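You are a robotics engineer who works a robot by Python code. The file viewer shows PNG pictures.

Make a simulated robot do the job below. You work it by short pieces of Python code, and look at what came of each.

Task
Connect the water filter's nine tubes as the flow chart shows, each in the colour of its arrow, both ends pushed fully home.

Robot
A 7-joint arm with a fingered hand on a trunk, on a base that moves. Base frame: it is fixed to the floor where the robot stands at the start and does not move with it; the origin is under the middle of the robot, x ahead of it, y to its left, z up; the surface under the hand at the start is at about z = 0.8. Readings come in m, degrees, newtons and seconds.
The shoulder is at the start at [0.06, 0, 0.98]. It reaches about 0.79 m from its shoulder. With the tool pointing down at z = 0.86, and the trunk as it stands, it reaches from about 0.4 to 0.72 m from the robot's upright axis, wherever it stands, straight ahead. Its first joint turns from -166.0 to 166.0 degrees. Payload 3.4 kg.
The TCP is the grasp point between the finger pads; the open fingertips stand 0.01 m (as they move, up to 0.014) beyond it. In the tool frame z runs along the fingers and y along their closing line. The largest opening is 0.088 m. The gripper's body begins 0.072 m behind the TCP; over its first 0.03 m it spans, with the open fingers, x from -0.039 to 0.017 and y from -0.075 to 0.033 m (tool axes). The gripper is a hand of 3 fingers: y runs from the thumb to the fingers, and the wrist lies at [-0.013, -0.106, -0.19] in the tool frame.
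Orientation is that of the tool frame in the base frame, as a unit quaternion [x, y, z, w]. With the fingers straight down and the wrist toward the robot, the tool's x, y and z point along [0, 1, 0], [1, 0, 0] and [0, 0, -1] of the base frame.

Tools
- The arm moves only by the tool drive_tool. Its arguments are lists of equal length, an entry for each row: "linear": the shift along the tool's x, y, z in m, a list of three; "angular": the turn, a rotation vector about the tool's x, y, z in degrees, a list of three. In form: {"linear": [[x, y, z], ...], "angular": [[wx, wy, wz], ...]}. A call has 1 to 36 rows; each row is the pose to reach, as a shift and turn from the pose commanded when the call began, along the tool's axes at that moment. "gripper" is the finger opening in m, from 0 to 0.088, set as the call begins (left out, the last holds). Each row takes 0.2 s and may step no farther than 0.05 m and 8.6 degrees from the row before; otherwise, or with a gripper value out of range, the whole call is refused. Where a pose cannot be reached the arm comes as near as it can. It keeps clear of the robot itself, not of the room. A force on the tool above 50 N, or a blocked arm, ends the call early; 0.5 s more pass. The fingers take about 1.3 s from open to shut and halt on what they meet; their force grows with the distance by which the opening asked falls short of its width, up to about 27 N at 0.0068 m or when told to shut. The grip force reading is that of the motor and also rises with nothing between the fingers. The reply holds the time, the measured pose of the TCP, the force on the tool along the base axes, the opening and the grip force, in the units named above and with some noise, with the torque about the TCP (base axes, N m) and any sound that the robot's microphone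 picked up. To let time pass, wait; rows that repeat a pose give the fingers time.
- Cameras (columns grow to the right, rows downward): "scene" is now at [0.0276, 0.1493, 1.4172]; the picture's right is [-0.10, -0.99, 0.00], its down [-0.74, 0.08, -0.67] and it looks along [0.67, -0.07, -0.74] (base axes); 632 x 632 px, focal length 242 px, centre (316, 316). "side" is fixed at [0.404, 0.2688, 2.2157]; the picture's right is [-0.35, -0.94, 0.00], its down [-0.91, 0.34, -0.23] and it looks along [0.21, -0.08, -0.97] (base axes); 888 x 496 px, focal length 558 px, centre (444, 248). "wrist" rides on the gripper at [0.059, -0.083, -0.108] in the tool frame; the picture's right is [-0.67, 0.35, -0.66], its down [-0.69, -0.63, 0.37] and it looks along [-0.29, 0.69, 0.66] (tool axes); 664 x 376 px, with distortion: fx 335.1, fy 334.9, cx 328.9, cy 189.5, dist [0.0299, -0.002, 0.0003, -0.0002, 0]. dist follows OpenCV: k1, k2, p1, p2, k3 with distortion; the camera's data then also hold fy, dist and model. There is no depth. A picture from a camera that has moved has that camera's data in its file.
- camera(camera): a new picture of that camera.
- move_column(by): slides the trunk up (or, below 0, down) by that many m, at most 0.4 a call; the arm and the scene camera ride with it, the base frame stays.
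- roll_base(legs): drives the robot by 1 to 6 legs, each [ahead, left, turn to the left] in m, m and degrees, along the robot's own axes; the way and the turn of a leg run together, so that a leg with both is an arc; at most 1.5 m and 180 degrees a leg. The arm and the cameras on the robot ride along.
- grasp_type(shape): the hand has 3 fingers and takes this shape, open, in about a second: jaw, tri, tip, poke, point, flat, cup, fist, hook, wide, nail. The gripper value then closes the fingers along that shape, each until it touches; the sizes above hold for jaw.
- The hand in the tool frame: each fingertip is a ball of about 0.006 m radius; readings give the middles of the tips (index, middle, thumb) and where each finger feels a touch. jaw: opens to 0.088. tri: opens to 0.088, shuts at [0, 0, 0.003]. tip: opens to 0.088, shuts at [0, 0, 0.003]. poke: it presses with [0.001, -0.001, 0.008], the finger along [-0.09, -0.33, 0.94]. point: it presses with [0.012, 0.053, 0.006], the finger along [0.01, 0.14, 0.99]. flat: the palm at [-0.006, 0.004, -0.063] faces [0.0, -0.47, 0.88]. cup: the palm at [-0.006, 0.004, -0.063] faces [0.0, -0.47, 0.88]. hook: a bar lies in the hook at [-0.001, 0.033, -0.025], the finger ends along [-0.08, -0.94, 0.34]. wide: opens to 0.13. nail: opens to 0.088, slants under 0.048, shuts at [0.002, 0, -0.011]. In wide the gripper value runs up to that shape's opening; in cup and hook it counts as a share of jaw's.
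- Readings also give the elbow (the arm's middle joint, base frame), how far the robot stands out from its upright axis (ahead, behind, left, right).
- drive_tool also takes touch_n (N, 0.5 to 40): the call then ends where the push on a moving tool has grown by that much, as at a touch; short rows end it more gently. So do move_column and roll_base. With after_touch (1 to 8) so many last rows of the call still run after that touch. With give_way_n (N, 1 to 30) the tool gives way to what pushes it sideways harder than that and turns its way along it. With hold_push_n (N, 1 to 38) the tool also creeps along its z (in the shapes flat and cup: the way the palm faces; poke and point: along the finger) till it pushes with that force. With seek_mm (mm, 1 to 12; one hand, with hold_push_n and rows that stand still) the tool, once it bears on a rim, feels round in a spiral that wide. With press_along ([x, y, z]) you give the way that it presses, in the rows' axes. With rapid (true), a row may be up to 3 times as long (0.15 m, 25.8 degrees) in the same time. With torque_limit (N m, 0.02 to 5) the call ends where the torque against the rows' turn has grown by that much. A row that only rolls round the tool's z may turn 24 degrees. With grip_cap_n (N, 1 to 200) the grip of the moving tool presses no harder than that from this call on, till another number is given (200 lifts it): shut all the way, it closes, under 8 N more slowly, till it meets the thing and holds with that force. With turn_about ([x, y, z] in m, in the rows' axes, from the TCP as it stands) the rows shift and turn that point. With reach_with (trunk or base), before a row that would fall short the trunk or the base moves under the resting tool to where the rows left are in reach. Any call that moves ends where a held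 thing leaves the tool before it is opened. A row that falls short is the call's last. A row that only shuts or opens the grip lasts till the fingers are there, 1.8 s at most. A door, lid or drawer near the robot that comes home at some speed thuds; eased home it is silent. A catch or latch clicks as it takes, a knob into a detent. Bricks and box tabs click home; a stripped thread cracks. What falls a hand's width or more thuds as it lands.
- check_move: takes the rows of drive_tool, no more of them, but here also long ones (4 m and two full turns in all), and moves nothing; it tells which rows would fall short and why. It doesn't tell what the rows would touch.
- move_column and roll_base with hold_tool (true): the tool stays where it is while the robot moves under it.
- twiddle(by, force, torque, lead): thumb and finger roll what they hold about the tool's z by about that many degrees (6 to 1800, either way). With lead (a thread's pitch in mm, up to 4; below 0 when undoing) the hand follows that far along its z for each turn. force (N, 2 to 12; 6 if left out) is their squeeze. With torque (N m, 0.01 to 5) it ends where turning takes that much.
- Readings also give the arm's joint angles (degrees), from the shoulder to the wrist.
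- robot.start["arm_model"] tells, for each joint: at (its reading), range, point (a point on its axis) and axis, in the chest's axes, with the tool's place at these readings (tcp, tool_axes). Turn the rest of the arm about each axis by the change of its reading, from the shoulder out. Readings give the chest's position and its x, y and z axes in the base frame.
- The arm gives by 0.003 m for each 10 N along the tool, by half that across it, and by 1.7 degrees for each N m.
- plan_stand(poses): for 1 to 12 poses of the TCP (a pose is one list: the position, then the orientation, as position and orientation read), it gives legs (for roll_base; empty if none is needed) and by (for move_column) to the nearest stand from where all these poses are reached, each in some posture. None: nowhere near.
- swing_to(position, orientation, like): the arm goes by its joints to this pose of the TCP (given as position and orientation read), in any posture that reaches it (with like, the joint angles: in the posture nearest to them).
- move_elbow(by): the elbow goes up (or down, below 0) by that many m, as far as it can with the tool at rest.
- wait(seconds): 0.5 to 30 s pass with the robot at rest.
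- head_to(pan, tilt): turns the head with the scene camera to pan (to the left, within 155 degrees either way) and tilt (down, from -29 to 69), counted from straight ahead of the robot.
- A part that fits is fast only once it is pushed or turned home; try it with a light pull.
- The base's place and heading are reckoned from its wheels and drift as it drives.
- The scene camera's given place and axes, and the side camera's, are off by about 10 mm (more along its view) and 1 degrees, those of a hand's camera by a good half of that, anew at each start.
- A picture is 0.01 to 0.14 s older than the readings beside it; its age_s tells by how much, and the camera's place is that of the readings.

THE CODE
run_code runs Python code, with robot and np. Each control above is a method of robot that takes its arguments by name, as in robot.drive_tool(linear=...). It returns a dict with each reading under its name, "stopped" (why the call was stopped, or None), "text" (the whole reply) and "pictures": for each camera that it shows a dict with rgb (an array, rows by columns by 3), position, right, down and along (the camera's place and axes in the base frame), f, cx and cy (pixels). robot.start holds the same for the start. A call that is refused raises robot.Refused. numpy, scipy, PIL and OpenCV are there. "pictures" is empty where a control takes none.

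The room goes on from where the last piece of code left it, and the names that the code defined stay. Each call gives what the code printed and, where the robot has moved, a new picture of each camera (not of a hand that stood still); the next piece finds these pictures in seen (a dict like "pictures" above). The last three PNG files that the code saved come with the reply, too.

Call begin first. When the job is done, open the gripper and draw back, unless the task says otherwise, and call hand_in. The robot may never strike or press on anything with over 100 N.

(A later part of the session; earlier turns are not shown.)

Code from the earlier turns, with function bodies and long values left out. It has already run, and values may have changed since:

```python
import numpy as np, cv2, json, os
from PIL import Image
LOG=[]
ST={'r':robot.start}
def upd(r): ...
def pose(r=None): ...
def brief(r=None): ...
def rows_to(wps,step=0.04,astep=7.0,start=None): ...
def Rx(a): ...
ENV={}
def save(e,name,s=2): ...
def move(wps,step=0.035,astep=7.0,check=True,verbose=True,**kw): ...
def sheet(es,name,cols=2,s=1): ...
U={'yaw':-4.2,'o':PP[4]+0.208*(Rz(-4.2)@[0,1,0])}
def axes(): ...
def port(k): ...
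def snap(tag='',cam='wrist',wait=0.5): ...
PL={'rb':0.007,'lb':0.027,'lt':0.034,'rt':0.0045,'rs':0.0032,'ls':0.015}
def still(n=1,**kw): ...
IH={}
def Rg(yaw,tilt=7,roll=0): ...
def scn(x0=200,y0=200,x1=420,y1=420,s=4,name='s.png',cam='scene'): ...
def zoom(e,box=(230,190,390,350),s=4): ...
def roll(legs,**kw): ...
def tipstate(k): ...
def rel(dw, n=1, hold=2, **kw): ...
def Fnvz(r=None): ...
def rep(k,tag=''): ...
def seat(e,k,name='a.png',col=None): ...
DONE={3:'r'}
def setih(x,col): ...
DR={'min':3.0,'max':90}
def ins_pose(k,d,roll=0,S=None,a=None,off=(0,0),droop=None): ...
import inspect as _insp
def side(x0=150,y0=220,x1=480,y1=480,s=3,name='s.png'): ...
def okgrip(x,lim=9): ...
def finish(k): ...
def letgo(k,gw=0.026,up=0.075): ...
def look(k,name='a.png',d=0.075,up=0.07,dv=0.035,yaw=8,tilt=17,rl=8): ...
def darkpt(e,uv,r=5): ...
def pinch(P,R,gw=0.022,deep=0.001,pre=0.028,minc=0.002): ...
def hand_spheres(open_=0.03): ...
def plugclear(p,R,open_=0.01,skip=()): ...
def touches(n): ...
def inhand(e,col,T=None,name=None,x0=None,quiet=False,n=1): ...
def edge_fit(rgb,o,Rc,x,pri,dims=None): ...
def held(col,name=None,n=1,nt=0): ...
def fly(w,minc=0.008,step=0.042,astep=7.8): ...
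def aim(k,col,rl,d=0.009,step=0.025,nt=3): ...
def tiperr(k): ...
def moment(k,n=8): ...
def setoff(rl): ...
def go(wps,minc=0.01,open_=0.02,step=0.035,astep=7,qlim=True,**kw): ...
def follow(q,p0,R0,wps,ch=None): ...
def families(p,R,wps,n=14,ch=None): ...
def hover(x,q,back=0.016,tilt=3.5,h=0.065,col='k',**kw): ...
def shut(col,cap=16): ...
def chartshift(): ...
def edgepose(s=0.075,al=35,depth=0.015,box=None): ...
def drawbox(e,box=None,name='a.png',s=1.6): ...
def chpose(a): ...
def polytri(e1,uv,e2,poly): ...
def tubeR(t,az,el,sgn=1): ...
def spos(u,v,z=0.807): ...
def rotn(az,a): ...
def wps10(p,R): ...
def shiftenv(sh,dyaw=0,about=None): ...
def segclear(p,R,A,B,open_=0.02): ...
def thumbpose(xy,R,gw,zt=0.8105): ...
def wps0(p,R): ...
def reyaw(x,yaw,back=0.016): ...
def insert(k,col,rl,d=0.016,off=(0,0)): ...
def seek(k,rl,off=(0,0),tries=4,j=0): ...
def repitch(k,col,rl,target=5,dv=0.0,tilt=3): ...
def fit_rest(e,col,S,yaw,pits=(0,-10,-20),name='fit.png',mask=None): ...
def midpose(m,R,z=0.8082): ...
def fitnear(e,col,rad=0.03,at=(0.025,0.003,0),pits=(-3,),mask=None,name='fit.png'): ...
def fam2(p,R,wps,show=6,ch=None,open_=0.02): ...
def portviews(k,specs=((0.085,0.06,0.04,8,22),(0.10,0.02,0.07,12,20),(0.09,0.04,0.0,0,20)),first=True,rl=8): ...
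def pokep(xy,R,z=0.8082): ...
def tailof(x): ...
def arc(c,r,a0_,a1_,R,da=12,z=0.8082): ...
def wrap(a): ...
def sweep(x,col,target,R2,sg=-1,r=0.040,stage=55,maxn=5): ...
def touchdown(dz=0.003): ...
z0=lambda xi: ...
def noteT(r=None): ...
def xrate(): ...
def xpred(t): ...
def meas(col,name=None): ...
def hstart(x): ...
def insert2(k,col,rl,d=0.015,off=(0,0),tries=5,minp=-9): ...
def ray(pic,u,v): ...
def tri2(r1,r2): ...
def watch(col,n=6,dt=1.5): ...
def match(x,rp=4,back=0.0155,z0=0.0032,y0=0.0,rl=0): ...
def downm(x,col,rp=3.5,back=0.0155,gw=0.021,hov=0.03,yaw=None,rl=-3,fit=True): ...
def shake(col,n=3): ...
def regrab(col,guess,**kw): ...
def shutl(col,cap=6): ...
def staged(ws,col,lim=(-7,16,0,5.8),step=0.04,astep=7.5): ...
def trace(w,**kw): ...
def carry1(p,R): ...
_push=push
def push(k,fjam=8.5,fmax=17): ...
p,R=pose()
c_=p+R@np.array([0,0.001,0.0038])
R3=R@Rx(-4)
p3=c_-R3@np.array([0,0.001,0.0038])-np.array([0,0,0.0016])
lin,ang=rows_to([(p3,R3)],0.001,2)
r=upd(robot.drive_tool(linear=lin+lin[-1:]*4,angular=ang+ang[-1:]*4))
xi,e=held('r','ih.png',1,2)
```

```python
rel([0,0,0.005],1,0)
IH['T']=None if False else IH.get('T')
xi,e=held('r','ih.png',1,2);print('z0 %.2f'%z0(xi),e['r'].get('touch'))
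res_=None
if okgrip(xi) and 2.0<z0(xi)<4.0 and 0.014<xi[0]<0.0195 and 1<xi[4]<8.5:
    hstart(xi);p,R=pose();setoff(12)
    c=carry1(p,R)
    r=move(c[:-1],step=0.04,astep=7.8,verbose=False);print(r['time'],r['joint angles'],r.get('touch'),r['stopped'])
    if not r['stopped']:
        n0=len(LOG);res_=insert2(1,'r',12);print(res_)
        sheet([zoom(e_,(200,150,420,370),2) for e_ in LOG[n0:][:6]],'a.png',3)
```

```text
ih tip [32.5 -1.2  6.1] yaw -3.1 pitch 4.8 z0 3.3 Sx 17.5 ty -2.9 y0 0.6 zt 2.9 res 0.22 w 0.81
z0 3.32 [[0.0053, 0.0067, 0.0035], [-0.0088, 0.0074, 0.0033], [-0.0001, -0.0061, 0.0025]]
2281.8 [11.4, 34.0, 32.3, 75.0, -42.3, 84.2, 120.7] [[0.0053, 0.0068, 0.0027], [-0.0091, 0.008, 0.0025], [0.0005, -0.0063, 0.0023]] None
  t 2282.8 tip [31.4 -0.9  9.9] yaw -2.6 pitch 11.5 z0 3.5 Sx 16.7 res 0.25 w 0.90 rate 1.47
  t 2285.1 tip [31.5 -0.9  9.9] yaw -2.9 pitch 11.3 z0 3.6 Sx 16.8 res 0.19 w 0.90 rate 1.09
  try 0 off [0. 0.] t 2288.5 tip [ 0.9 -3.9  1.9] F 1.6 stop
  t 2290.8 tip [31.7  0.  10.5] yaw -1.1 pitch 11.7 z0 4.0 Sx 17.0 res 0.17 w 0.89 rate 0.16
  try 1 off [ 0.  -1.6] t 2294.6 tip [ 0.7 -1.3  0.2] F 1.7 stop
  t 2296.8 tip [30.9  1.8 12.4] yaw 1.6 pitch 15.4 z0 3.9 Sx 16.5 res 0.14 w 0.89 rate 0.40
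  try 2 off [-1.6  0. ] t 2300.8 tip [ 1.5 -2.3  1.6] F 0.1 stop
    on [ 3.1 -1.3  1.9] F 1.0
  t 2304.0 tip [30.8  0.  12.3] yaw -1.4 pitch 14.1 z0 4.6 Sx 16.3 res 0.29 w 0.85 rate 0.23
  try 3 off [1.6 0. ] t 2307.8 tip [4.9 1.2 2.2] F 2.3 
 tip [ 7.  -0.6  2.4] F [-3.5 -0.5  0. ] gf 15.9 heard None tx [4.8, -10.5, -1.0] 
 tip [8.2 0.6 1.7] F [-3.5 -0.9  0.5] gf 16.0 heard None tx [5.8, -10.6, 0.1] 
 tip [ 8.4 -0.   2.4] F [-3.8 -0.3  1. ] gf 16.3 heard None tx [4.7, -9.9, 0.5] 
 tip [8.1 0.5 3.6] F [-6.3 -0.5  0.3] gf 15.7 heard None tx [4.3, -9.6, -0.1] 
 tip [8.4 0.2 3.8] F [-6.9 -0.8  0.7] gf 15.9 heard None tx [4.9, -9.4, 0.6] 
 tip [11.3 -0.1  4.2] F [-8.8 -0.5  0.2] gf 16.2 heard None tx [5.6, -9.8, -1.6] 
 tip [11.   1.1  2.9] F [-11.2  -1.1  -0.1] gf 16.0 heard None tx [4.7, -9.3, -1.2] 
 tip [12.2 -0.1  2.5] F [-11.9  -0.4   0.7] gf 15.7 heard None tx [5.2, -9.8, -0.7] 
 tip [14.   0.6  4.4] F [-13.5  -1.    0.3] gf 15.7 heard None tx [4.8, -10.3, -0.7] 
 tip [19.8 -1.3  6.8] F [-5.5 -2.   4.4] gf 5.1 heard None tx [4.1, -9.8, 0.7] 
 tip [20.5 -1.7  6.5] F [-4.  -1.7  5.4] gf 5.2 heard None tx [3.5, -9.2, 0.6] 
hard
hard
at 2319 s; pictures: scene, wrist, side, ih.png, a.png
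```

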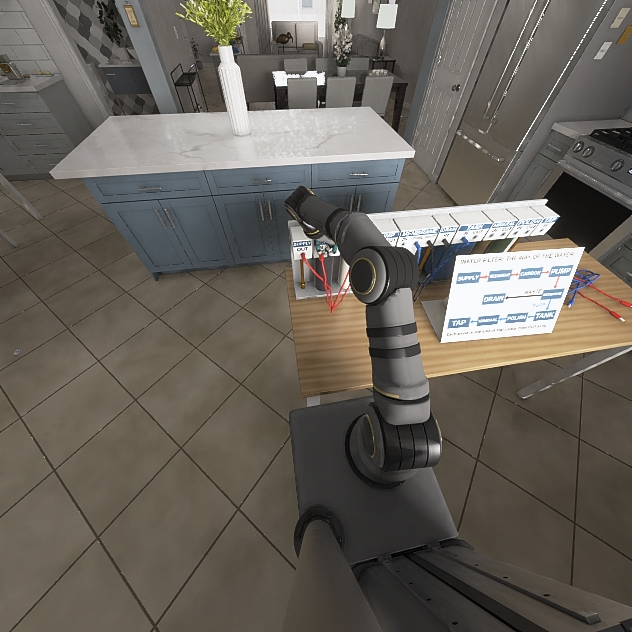

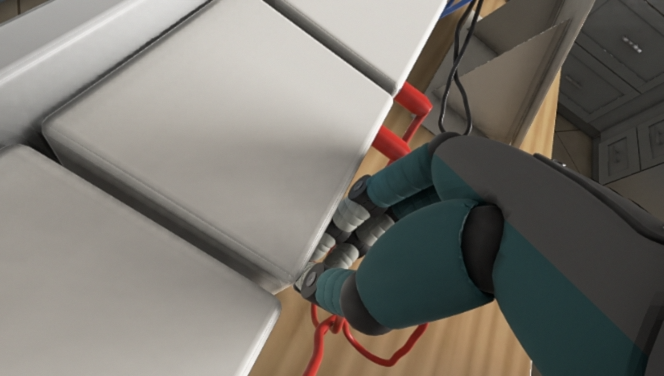

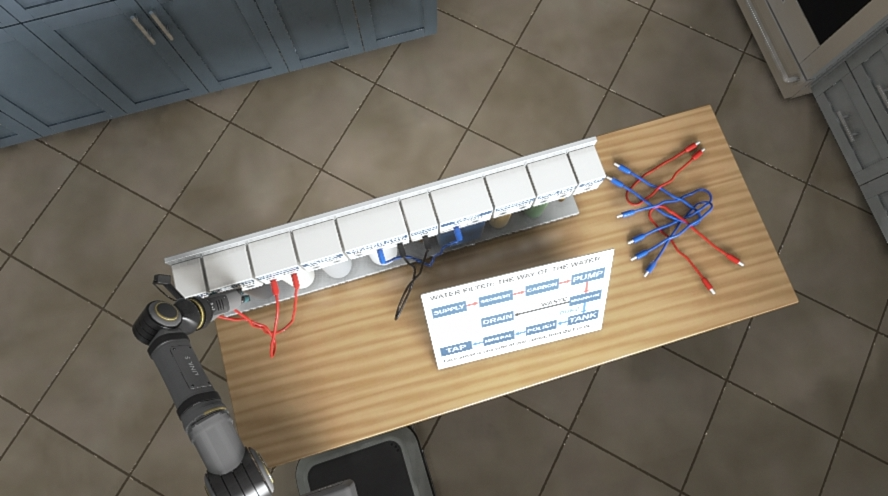

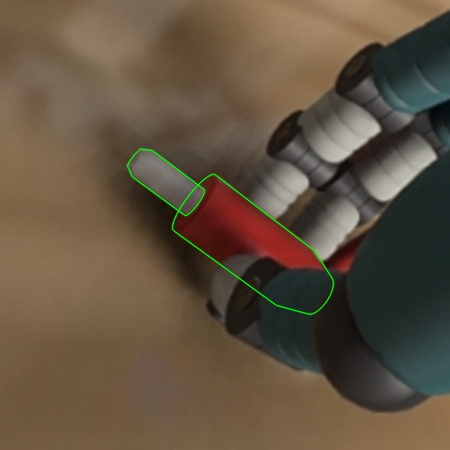

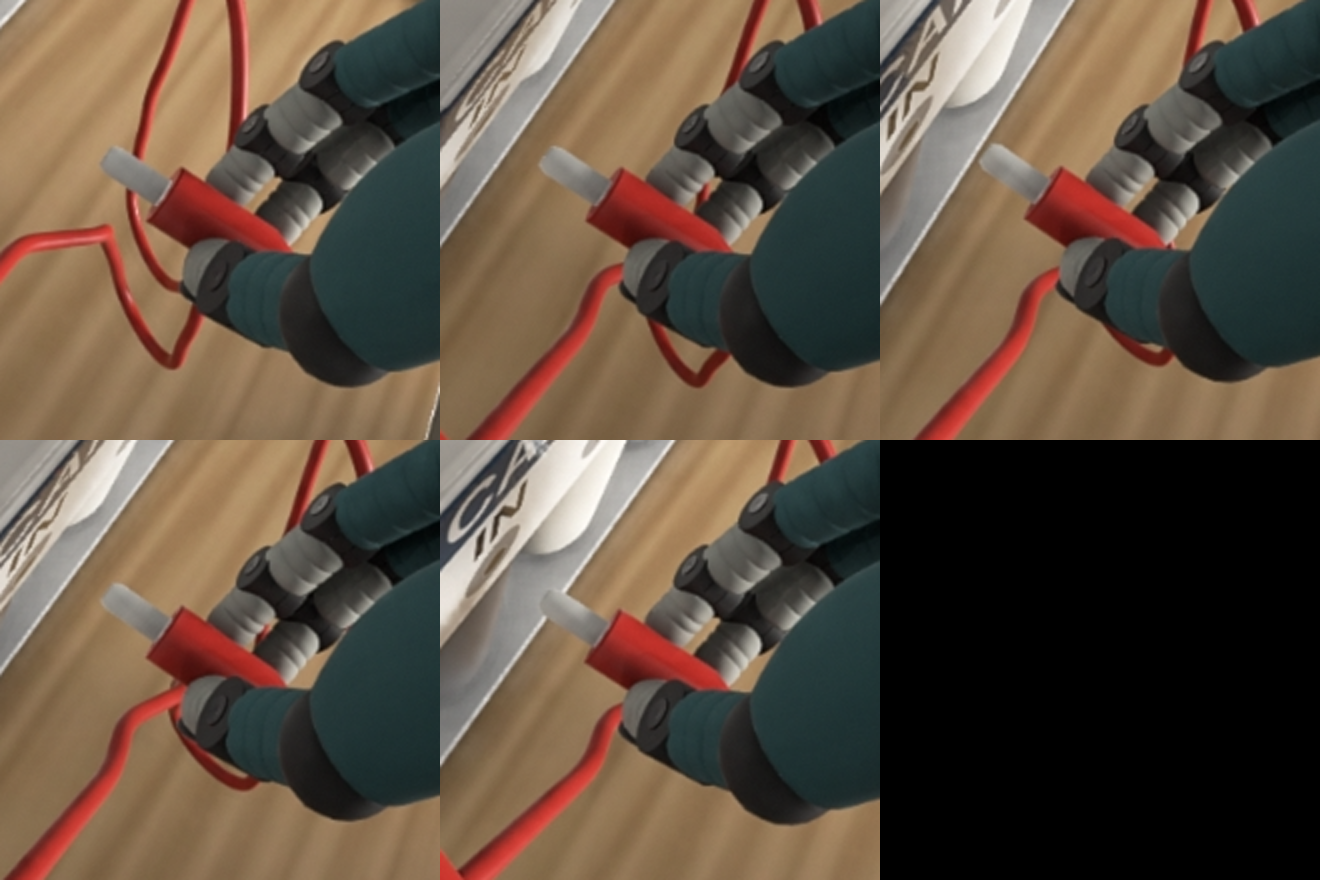

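```python
brief();print(ST['r'].get('touch'),ST['r']['fingertips'])
e=snap();Image.fromarray(zoom(e,(250,150,450,376),4)).save('w.png')
scn(285,215,385,315,8,'s.png');side(200,260,320,370,8,'d.png')
N,V,Z=axes();p,R=pose()
for t in ST['r']['fingertips']: d=p+R@np.array(t)-port(1);print((1000*np.array([d@N,d@V,d@Z])).round(1))
for t in ST['r']['touch']:
    if t: d=p+R@np.array(t)-port(1);print('touch',(1000*np.array([d@N,d@V,d@Z])).round(1))
```

```text
t 2319.4 p [0.7232 0.622  1.032 ] x [ 0.961 -0.125  0.248] z [ 0.268  0.186 -0.945] F [-3.6, -1.0, 5.9] w 0.0079 gf 5.2 q [5.0, 44.4, 27.0, 61.8, -47.6, 77.1, 123.7] stop None
[[0.0035, 0.0044, 0.0073], [-0.0092, 0.0059, 0.0054], [0.0006, -0.0035, 0.0053]] [[0.0048, 0.007, 0.0039], [-0.009, 0.0085, 0.0025], [0.0004, -0.0057, 0.0016]]
[-6.9 -8.3  6.7]
[-20.7  -9.1   4.3]
[-11.5   3.9  10.5]
touch [-6.8 -5.6  4.2]
touch [-21.5  -6.6   2.1]
touch [-11.6   2.8   6.9]
at 2320 s; pictures: scene, wrist, side, w.png, s.png, d.png
```

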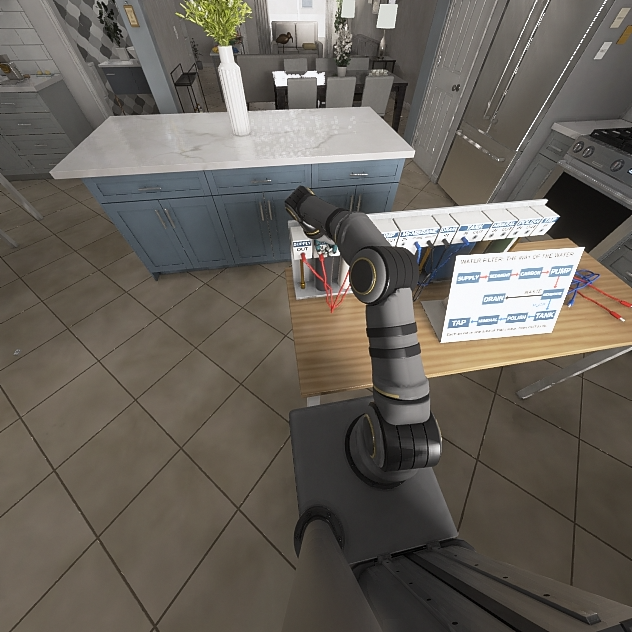

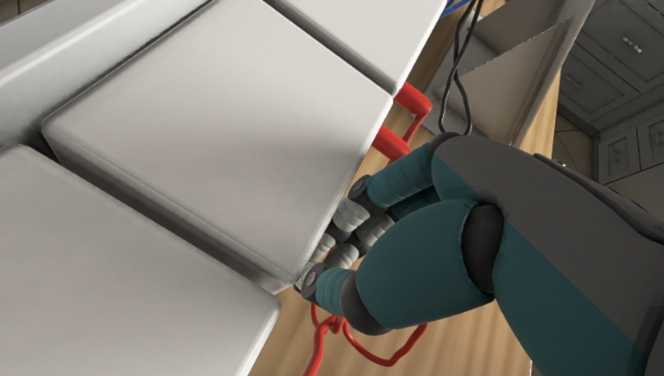

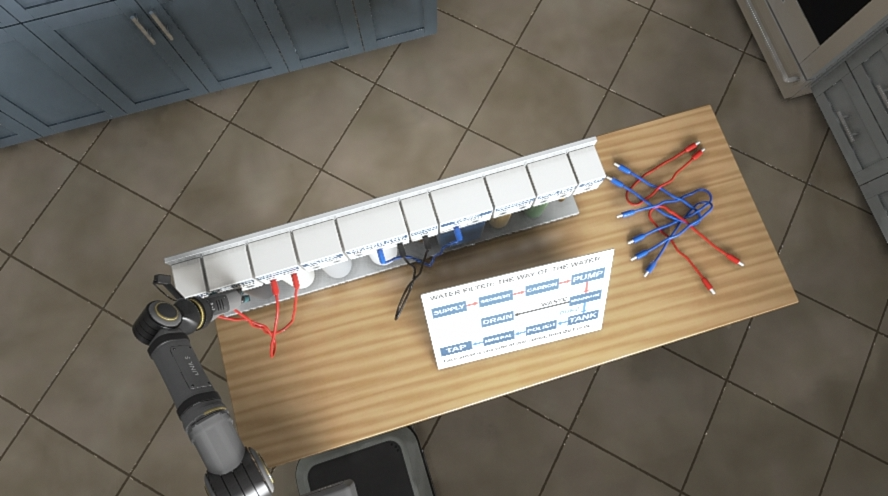

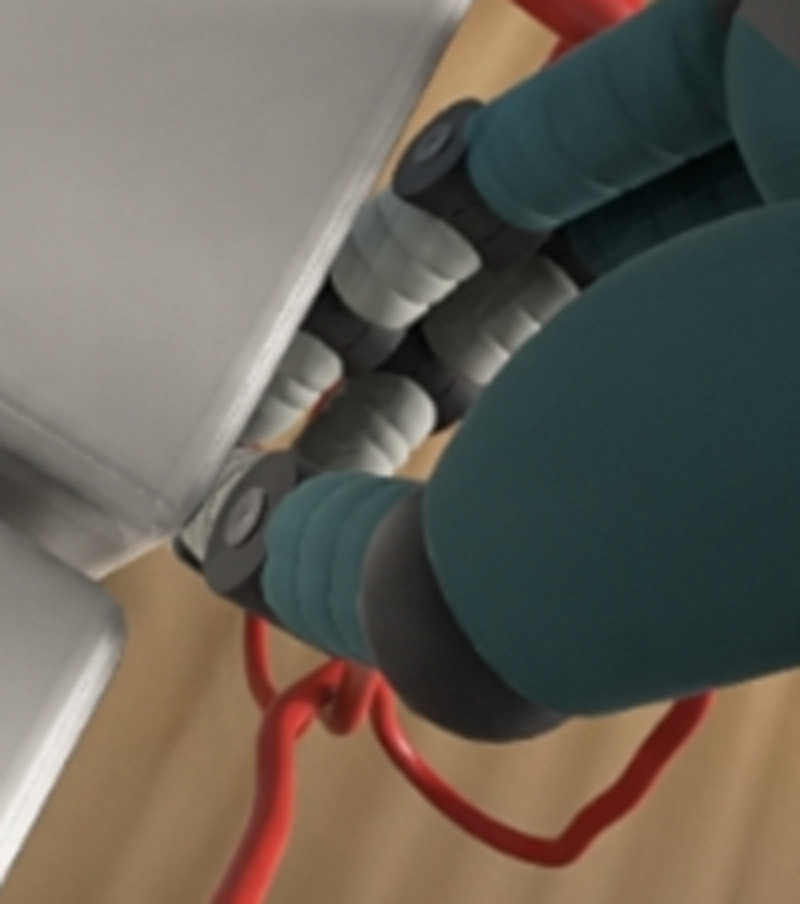

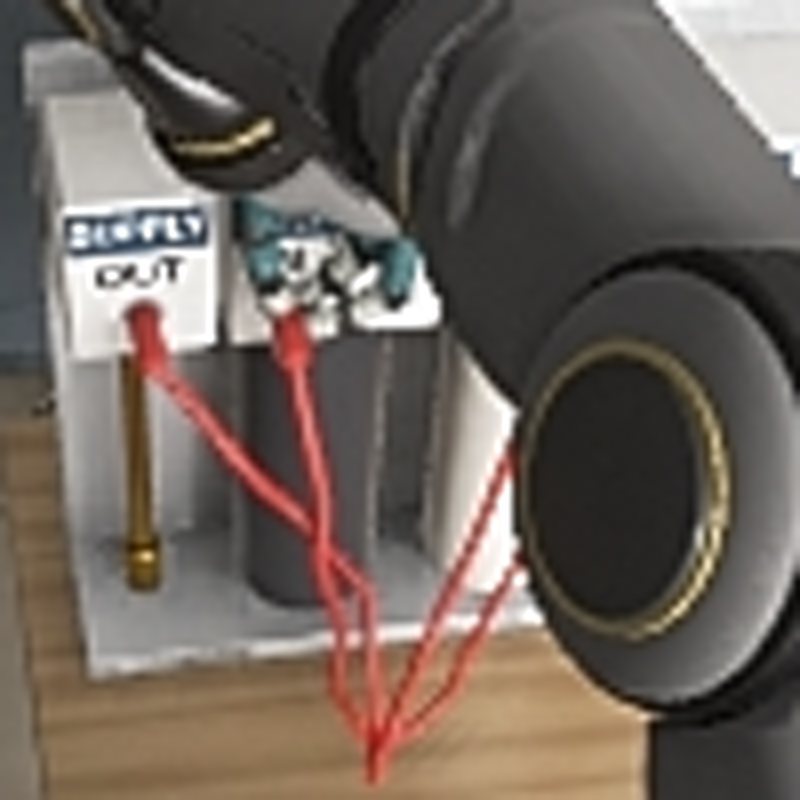

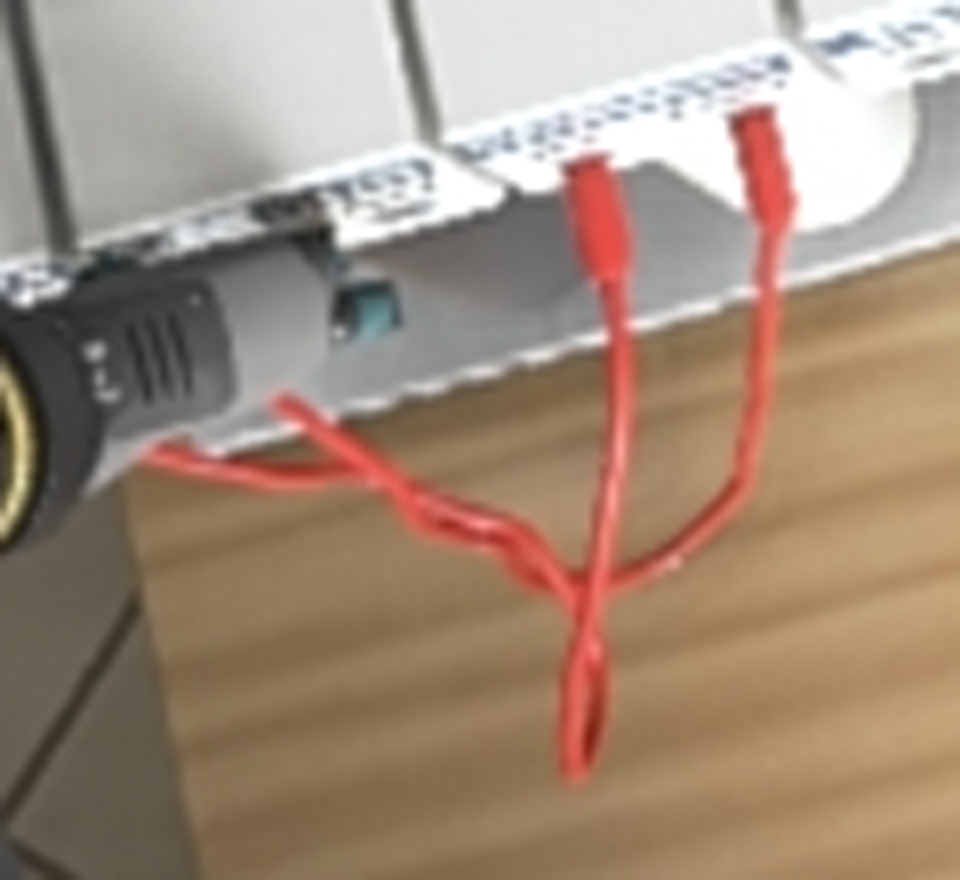

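```python
N,V,Z=axes()
rel(Z*0.0015-N*0.001,1,0,gripper=0.02);still(2)
p1,R1=pose();print(ST['r'].get('touch'),ST['r']['wrist_force'])
r=move([(p1-N*0.004+Z*0.006,R1),(p1-N*0.03+Z*0.012,R1)],step=0.006,verbose=False,touch_n=4)
e=snap();save(e,'w.png',1.5);seat(e,1)
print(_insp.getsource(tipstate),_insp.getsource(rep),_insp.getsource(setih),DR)
```

```text
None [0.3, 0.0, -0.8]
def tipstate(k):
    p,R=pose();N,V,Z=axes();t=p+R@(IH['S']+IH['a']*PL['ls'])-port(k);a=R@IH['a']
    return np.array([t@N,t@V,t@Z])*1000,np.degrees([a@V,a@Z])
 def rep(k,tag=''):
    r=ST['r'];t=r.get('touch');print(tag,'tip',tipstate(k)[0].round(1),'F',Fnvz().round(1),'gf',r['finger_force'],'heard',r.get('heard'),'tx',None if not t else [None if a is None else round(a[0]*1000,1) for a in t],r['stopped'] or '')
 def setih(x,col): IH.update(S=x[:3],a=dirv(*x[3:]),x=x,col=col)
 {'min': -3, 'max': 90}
at 2324 s; pictures: scene, wrist, side, w.png, a.png
```

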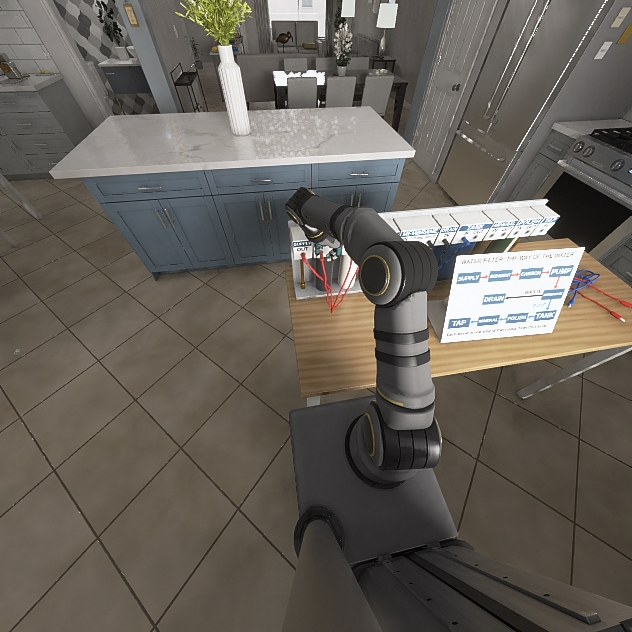

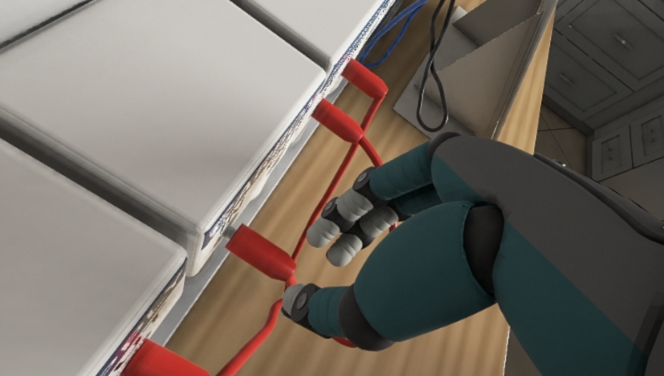

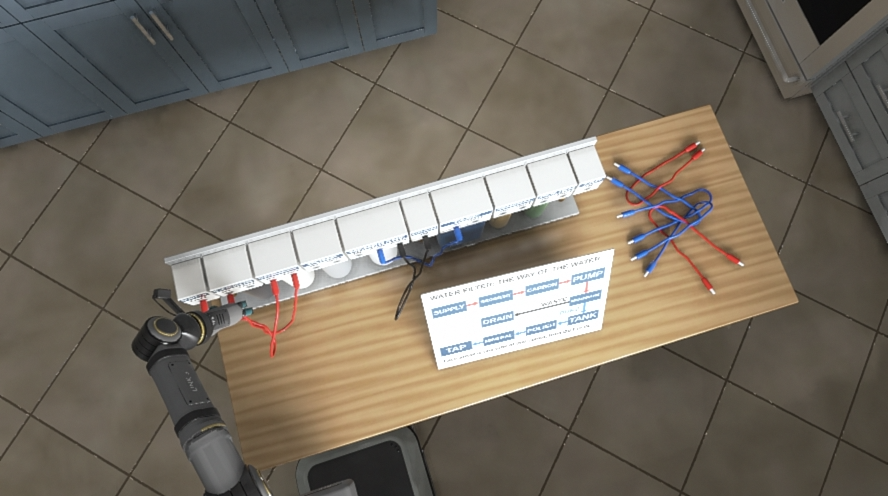

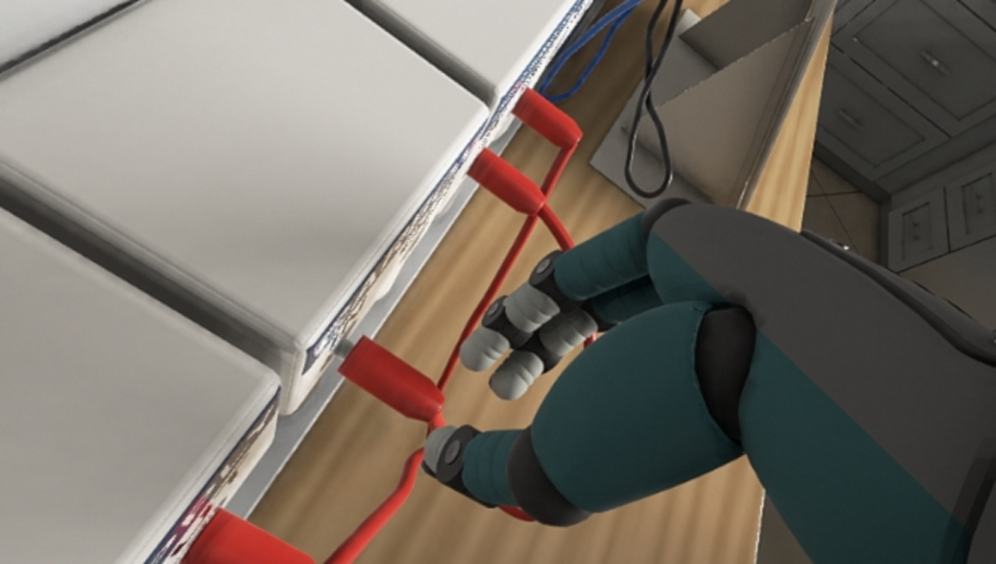

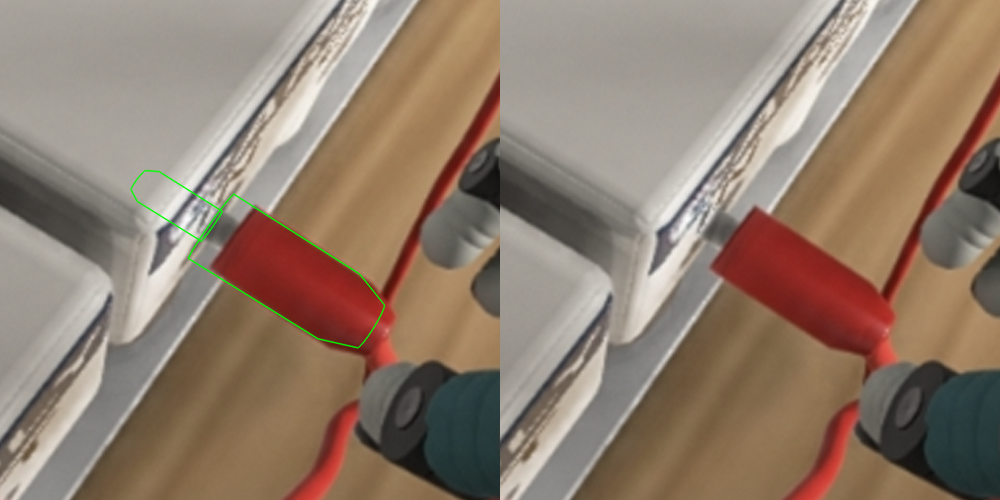

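```python
def regrip(k,col,gap,rl=12,pit=10,Sx=0.018,zz=0.0026,off=(0.0005,0),cap=16):
    N,V,Z=axes();setih(np.array([Sx,0.0005,zz+Sx*np.tan(np.radians(pit)),0,pit]),col);setoff(rl)
    p,R=ins_pose(k,-(PL['ls']-gap),rl,off=off)
    w=[(p-R[:,2]*0.018-N*0.004,R),(p-R[:,2]*0.008,R)]
    r=move(w,step=0.012,verbose=False,gripper=0.021,touch_n=4);assert not r['stopped']
    r=move([(p,R)],step=0.003,verbose=False,touch_n=3);assert not r['stopped']
    still(3,gripper=0.0,grip_cap_n=cap);r=still(3);print('F',Fnvz().round(1),r.get('touch'),r['width'])
    return r
r=regrip(1,'r',0.0045)
t=r.get('touch')
if t and t[2] is not None and r['width']>0.009:
    r_=_push(1,fjam=20,fmax=19);print(r_)
    if r_=='snap':
        if finish(1): DONE[1]='r'
print(DONE)
```

```text
F [-0.  -1.4  1.8] [[0.0048, 0.0072, 0.0049], [-0.0081, 0.0071, 0.0031], [0.0001, -0.0063, 0.0056]] 0.0081
{3: 'r', 8: 'b', 11: 'b', 9: 'k', 10: 'k', 0: 'r', 4: 'r'}
at 2329 s; pictures: scene, wrist, side
```

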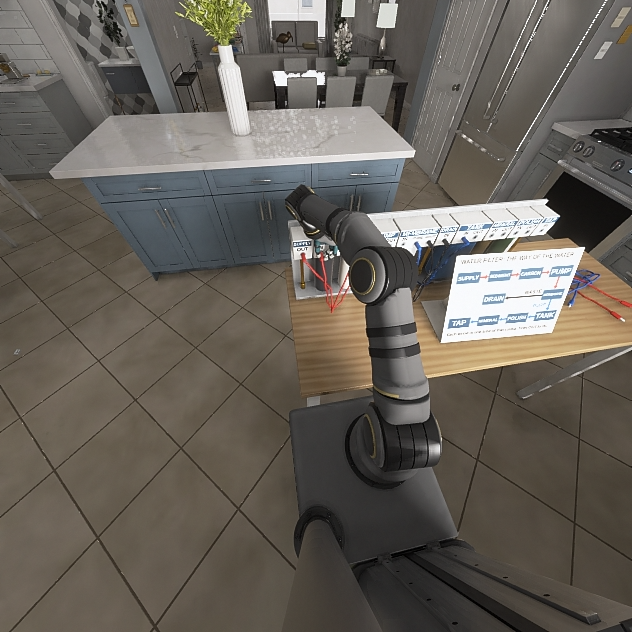

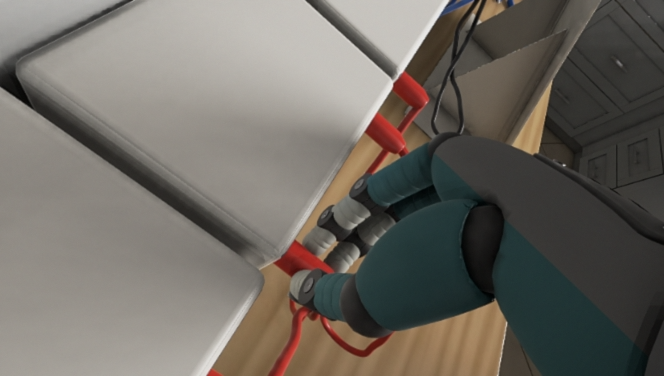

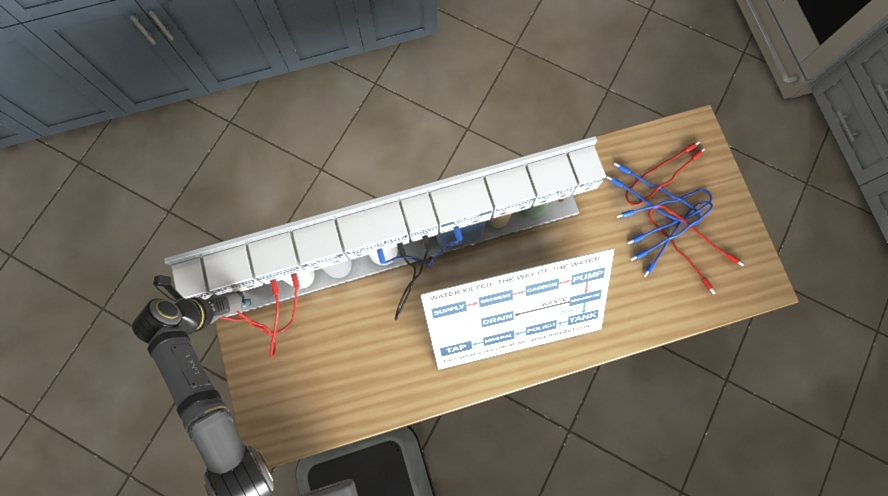

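```python
still(3,gripper=0.019);p,R=pose();rel(R[:,2]*0.0024-axes()[1]*0.0003,2,0)
still(3,gripper=0.0,grip_cap_n=16);r=still(3);print('F',Fnvz().round(1),r.get('touch'),r['width'])
t=r.get('touch')
if t and t[2] is not None and np.mean([a[2] for a in t if a])<0.0036:
    r_=_push(1,fjam=20,fmax=19);print(r_)
    if r_=='snap':
        if finish(1): DONE[1]='r'
print(DONE)
```

```text
F [ 1.9 -0.7  0.5] [[0.0036, 0.0071, 0.004], [-0.0092, 0.0061, 0.003], [0.0004, -0.0068, 0.0026]] 0.0093
 tip [12.8  1.3  1.2] F [-0.8 -0.8  0.2] gf 15.9 heard None tx [2.9, -8.4, -1.5] 
 tip [13.2  1.3  1.1] F [-3. -1. -0.] gf 16.2 heard None tx [2.6, -9.3, -1.2] 
 tip [14.1  0.3  2.1] F [-6.3 -0.7 -0.1] gf 16.3 heard None tx [3.8, -9.9, -1.9] 
 tip [14.6  0.2  2.3] F [-7.8 -0.9 -0.1] gf 16.2 heard None tx [2.8, -10.1, -2.0] 
 tip [15.2 -0.6  0.6] F [-9.8 -0.7 -0.5] gf 15.9 heard None tx [2.6, -9.0, -3.0] 
 tip [15.7 -2.2  1. ] F [-12.5  -1.4   0.3] gf 15.9 heard None tx [4.1, -8.7, -3.7] 
 tip [17.6 -0.9  0.4] F [-10.4  -0.1   0.7] gf 16.1 heard snap tx [4.3, -9.5, -1.7] 
snap
more tip [18.1 -1.1  1.7] F [-9.7 -0.1 -0. ] gf 15.8 heard None tx [3.8, -9.0, -1.5] 
pull tip [13.6  0.1  0.6] F [5.1 1.9 2. ] gf 15.5 heard None tx [5.9, -8.1, 2.3] 
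{3: 'r', 8: 'b', 11: 'b', 9: 'k', 10: 'k', 0: 'r', 4: 'r', 1: 'r'}
at 2347 s; pictures: scene, wrist, side
```

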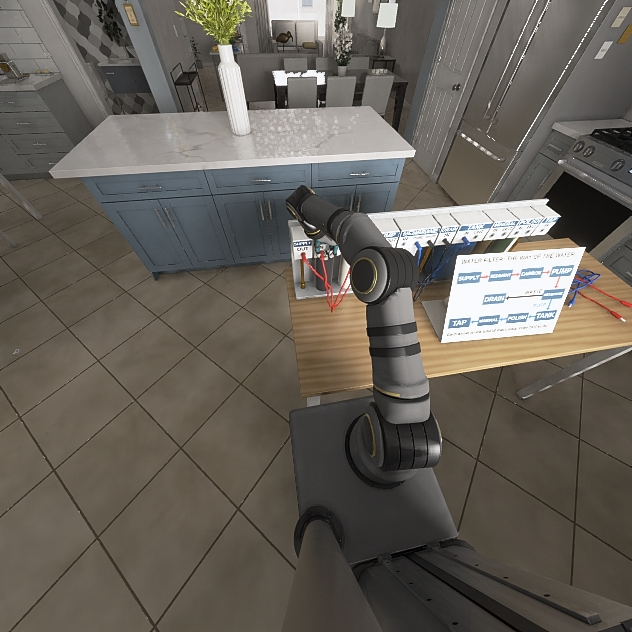

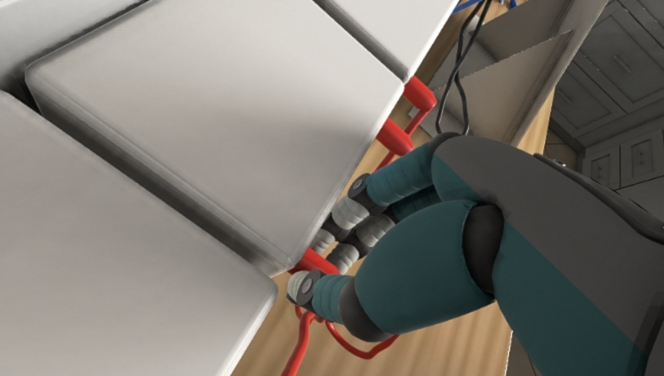

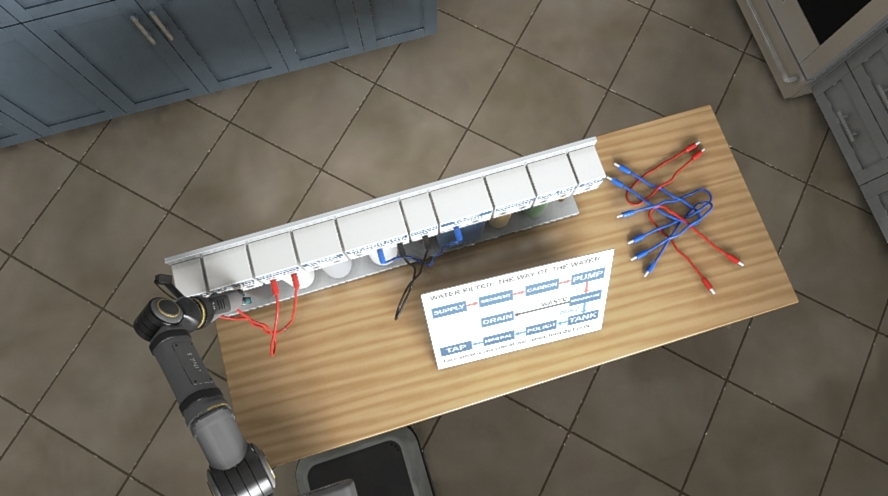

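```python
letgo(1,gw=0.022,up=0.05)
N,V,Z=axes();p,R=pose();go([(p-N*0.045+Z*0.0,R)],qlim=False)
e=snap();save(e,'w.png',1.5);seat(e,1)
scn(270,200,430,360,6,'s.png')
```

```text
at 2352 s; pictures: scene, wrist, side, w.png, a.png, s.png
```

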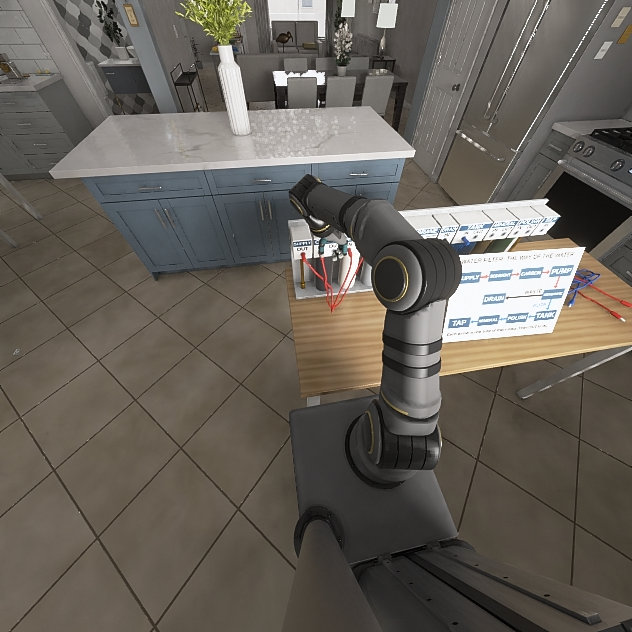

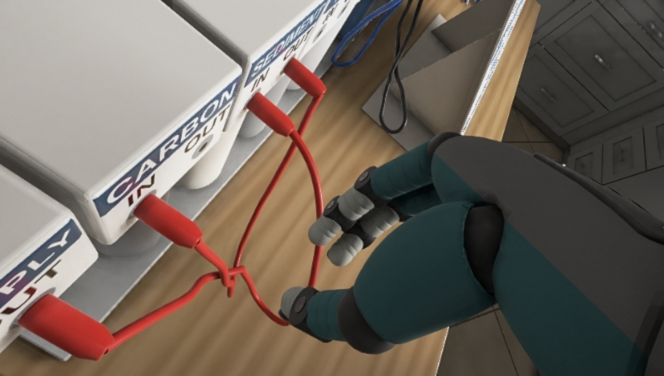

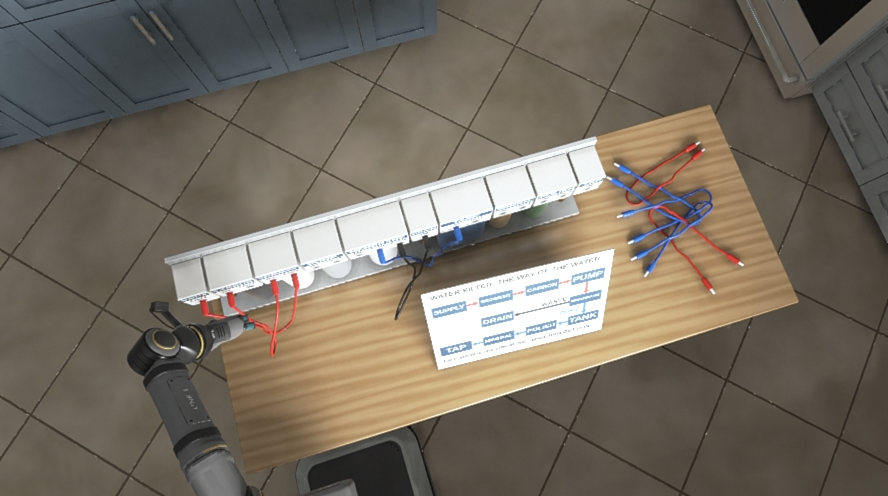

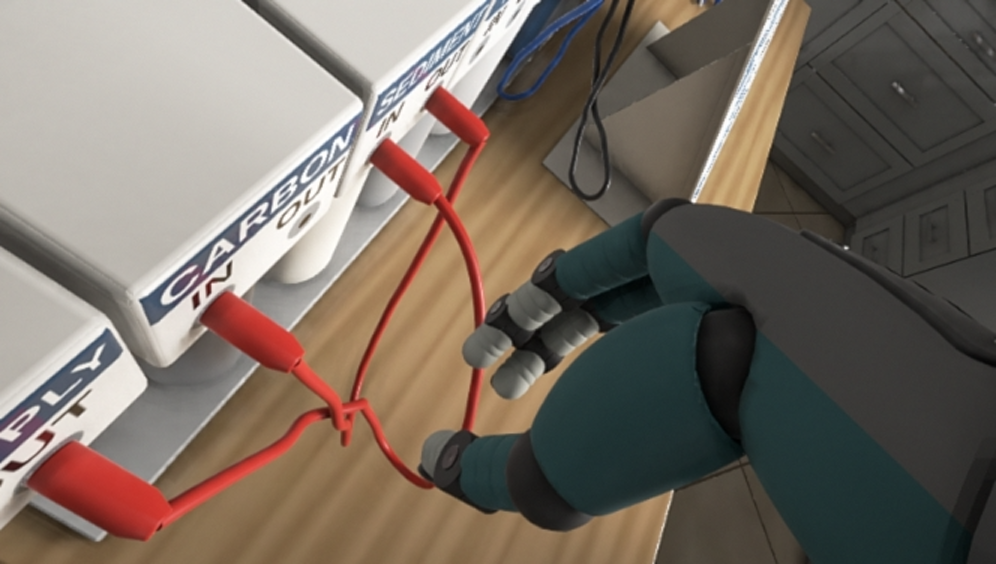

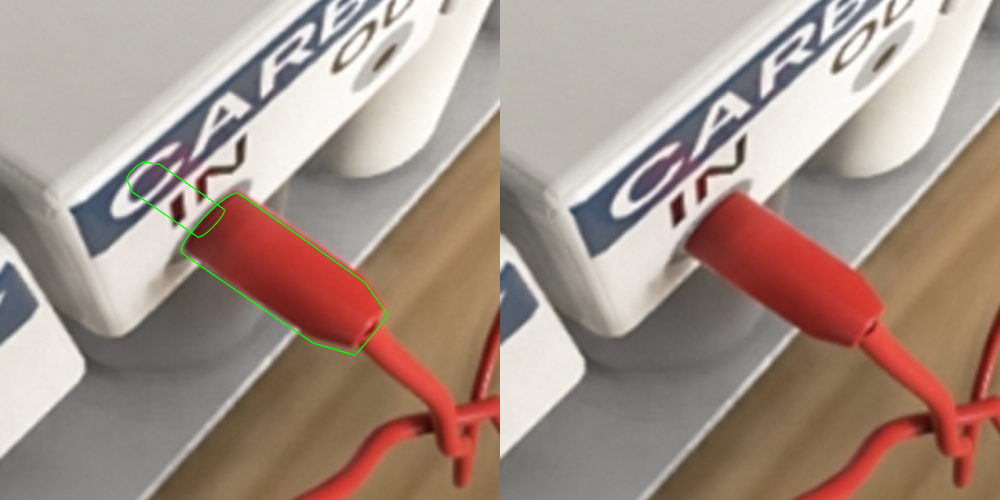

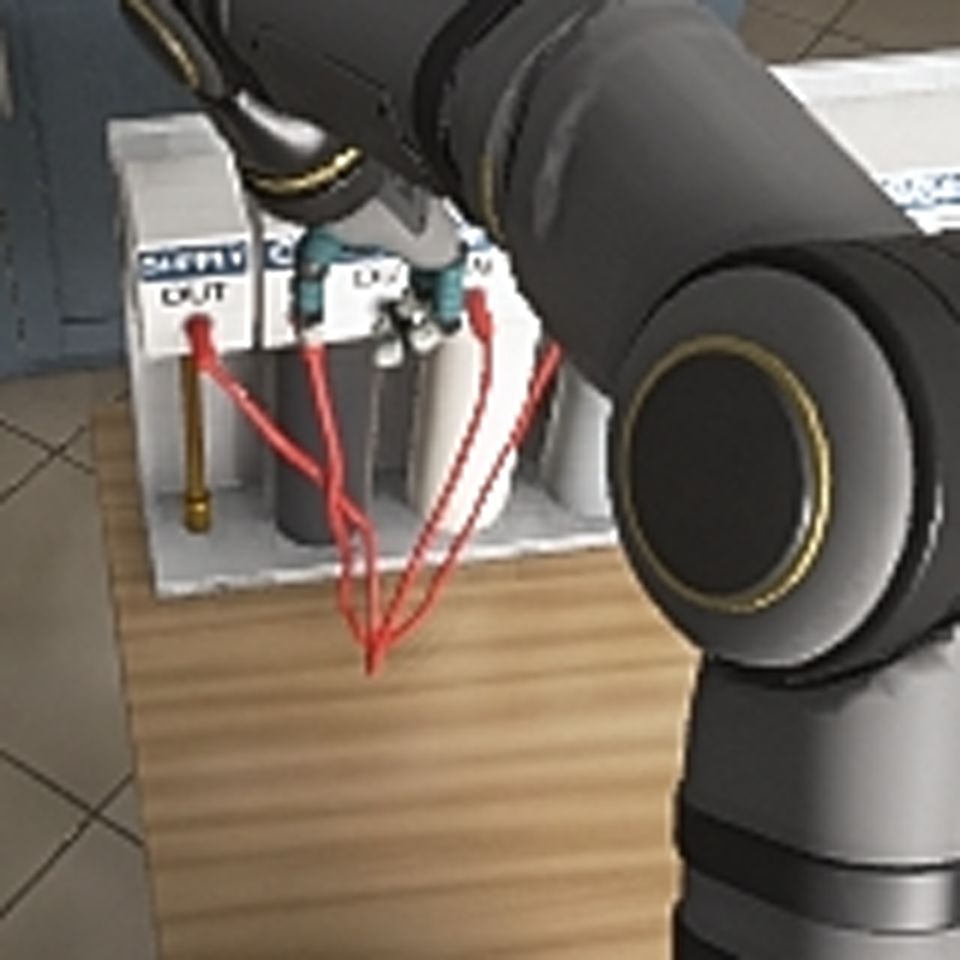

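```python
r=ST['r'];print(r['stands out'],r['robot x, y, heading'],r['chest position'],U)
for k,b in ENV.items(): print(k,b)
for k in range(18): print(k,port(k).round(4))
side(570,110,790,330,5,'d.png')
```

```text
[0.603, 0.275, 0.272, 0.281] [0.1044, 0.6237, -2.3] [0.1034, 0.6263, 1.0981] {'yaw': np.float64(-3.106890500086009), 'o': array([0.7389, 0.6809, 1.0213])}
table (array([0.5997, 0.0524, 0.775 ]), array([[ 0.9978,  0.0663,  0.    ],
       [-0.0663,  0.9978, -0.    ],
       [-0.    ,  0.    ,  1.    ]]), array([0.287, 0.72 , 0.02 ]))
unit (array([0.76  , 0.2391, 0.935 ]), array([[ 0.9985,  0.0542,  0.    ],
       [-0.0542,  0.9985, -0.    ],
       [-0.    ,  0.    ,  1.    ]]), array([0.045, 0.478, 0.137]))
chart (array([0.4892, 0.0371, 0.932 ]), array([[ 0.116 ,  0.4936,  0.8619],
       [ 0.9932, -0.0577, -0.1007],
       [ 0.    ,  0.8678, -0.4969]]), array([0.2125, 0.1521, 0.003 ]))
0 [0.7389 0.6809 1.0213]
1 [0.7357 0.6233 1.0213]
2 [0.7333 0.5775 1.0213]
3 [0.7305 0.5276 1.0213]
4 [0.7281 0.4818 1.0213]
5 [0.7253 0.4318 1.0213]
6 [0.7229 0.3859 1.0213]
7 [0.7201 0.336  1.0213]
8 [0.7176 0.2901 1.0213]
9 [0.7152 0.2441 1.0213]
10 [0.712  0.1869 1.0213]
11 [0.7082 0.1152 1.0213]
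12 [0.7057 0.0694 1.0213]
13 [0.7022 0.0056 1.0213]
14 [ 0.6997 -0.0402  1.0213]
15 [ 0.697  -0.0901  1.0213]
16 [ 0.6945 -0.136   1.0213]
17 [ 0.6914 -0.1937  1.0213]
at 2352 s; pictures: d.png
```

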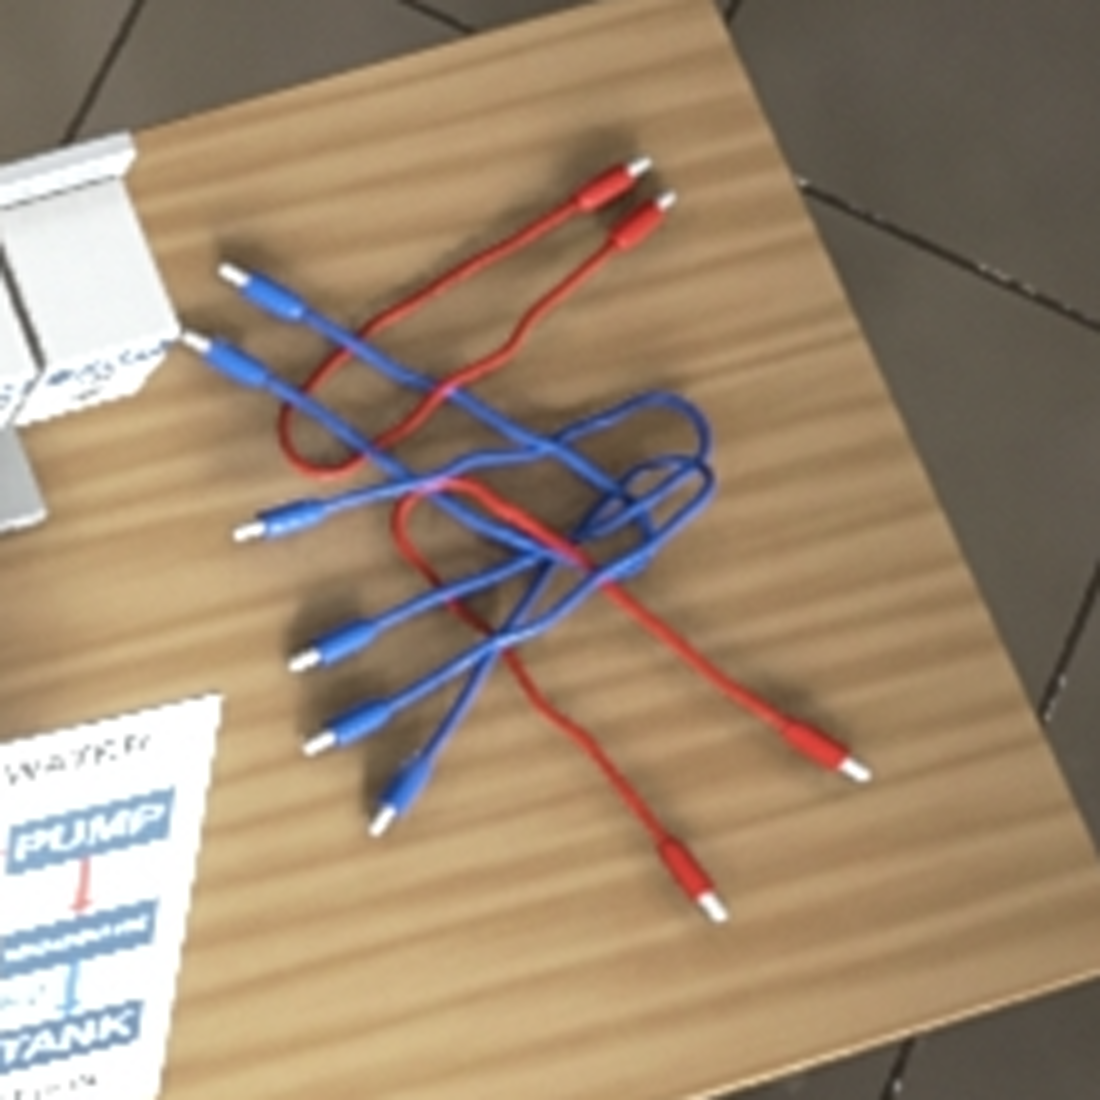

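```python
p,R=pose()
go([((0.60,0.60,1.14),Rg(10,4,4)),((0.50,0.58,1.20),Rg(20,0,0))],qlim=False,gripper=0.025)
brief();print(ST['r']['elbow'])
roll([[-0.024,-0.90,0]])
upd(robot.head_to(pan=-5,tilt=55));brief()
```

```text
t 2354.4 p [0.5035 0.5812 1.2023] x [ 0.941  0.339 -0.001] z [ 0.001 -0.004 -1.   ] F [-0.6, 0.3, 0.2] w 0.023 gf 0.0 q [19.5, -12.3, 27.1, 101.3, -30.7, 80.7, 78.1] stop None
[0.1484, 0.6472, 1.3623]
roll stop: None None
chest [ 0.0441 -0.2317  1.0987] hdg -2.67
t 2361.2 p [ 0.4421 -0.28    1.2033] x [ 0.944  0.331 -0.006] z [-0.006 -0.003 -1.   ] F [0.7, 0.0, -0.1] w 0.023 gf 0.0 q [19.5, -12.2, 27.1, 101.2, -30.7, 80.9, 78.0] stop None
at 2361 s; pictures: scene, wrist, side
```

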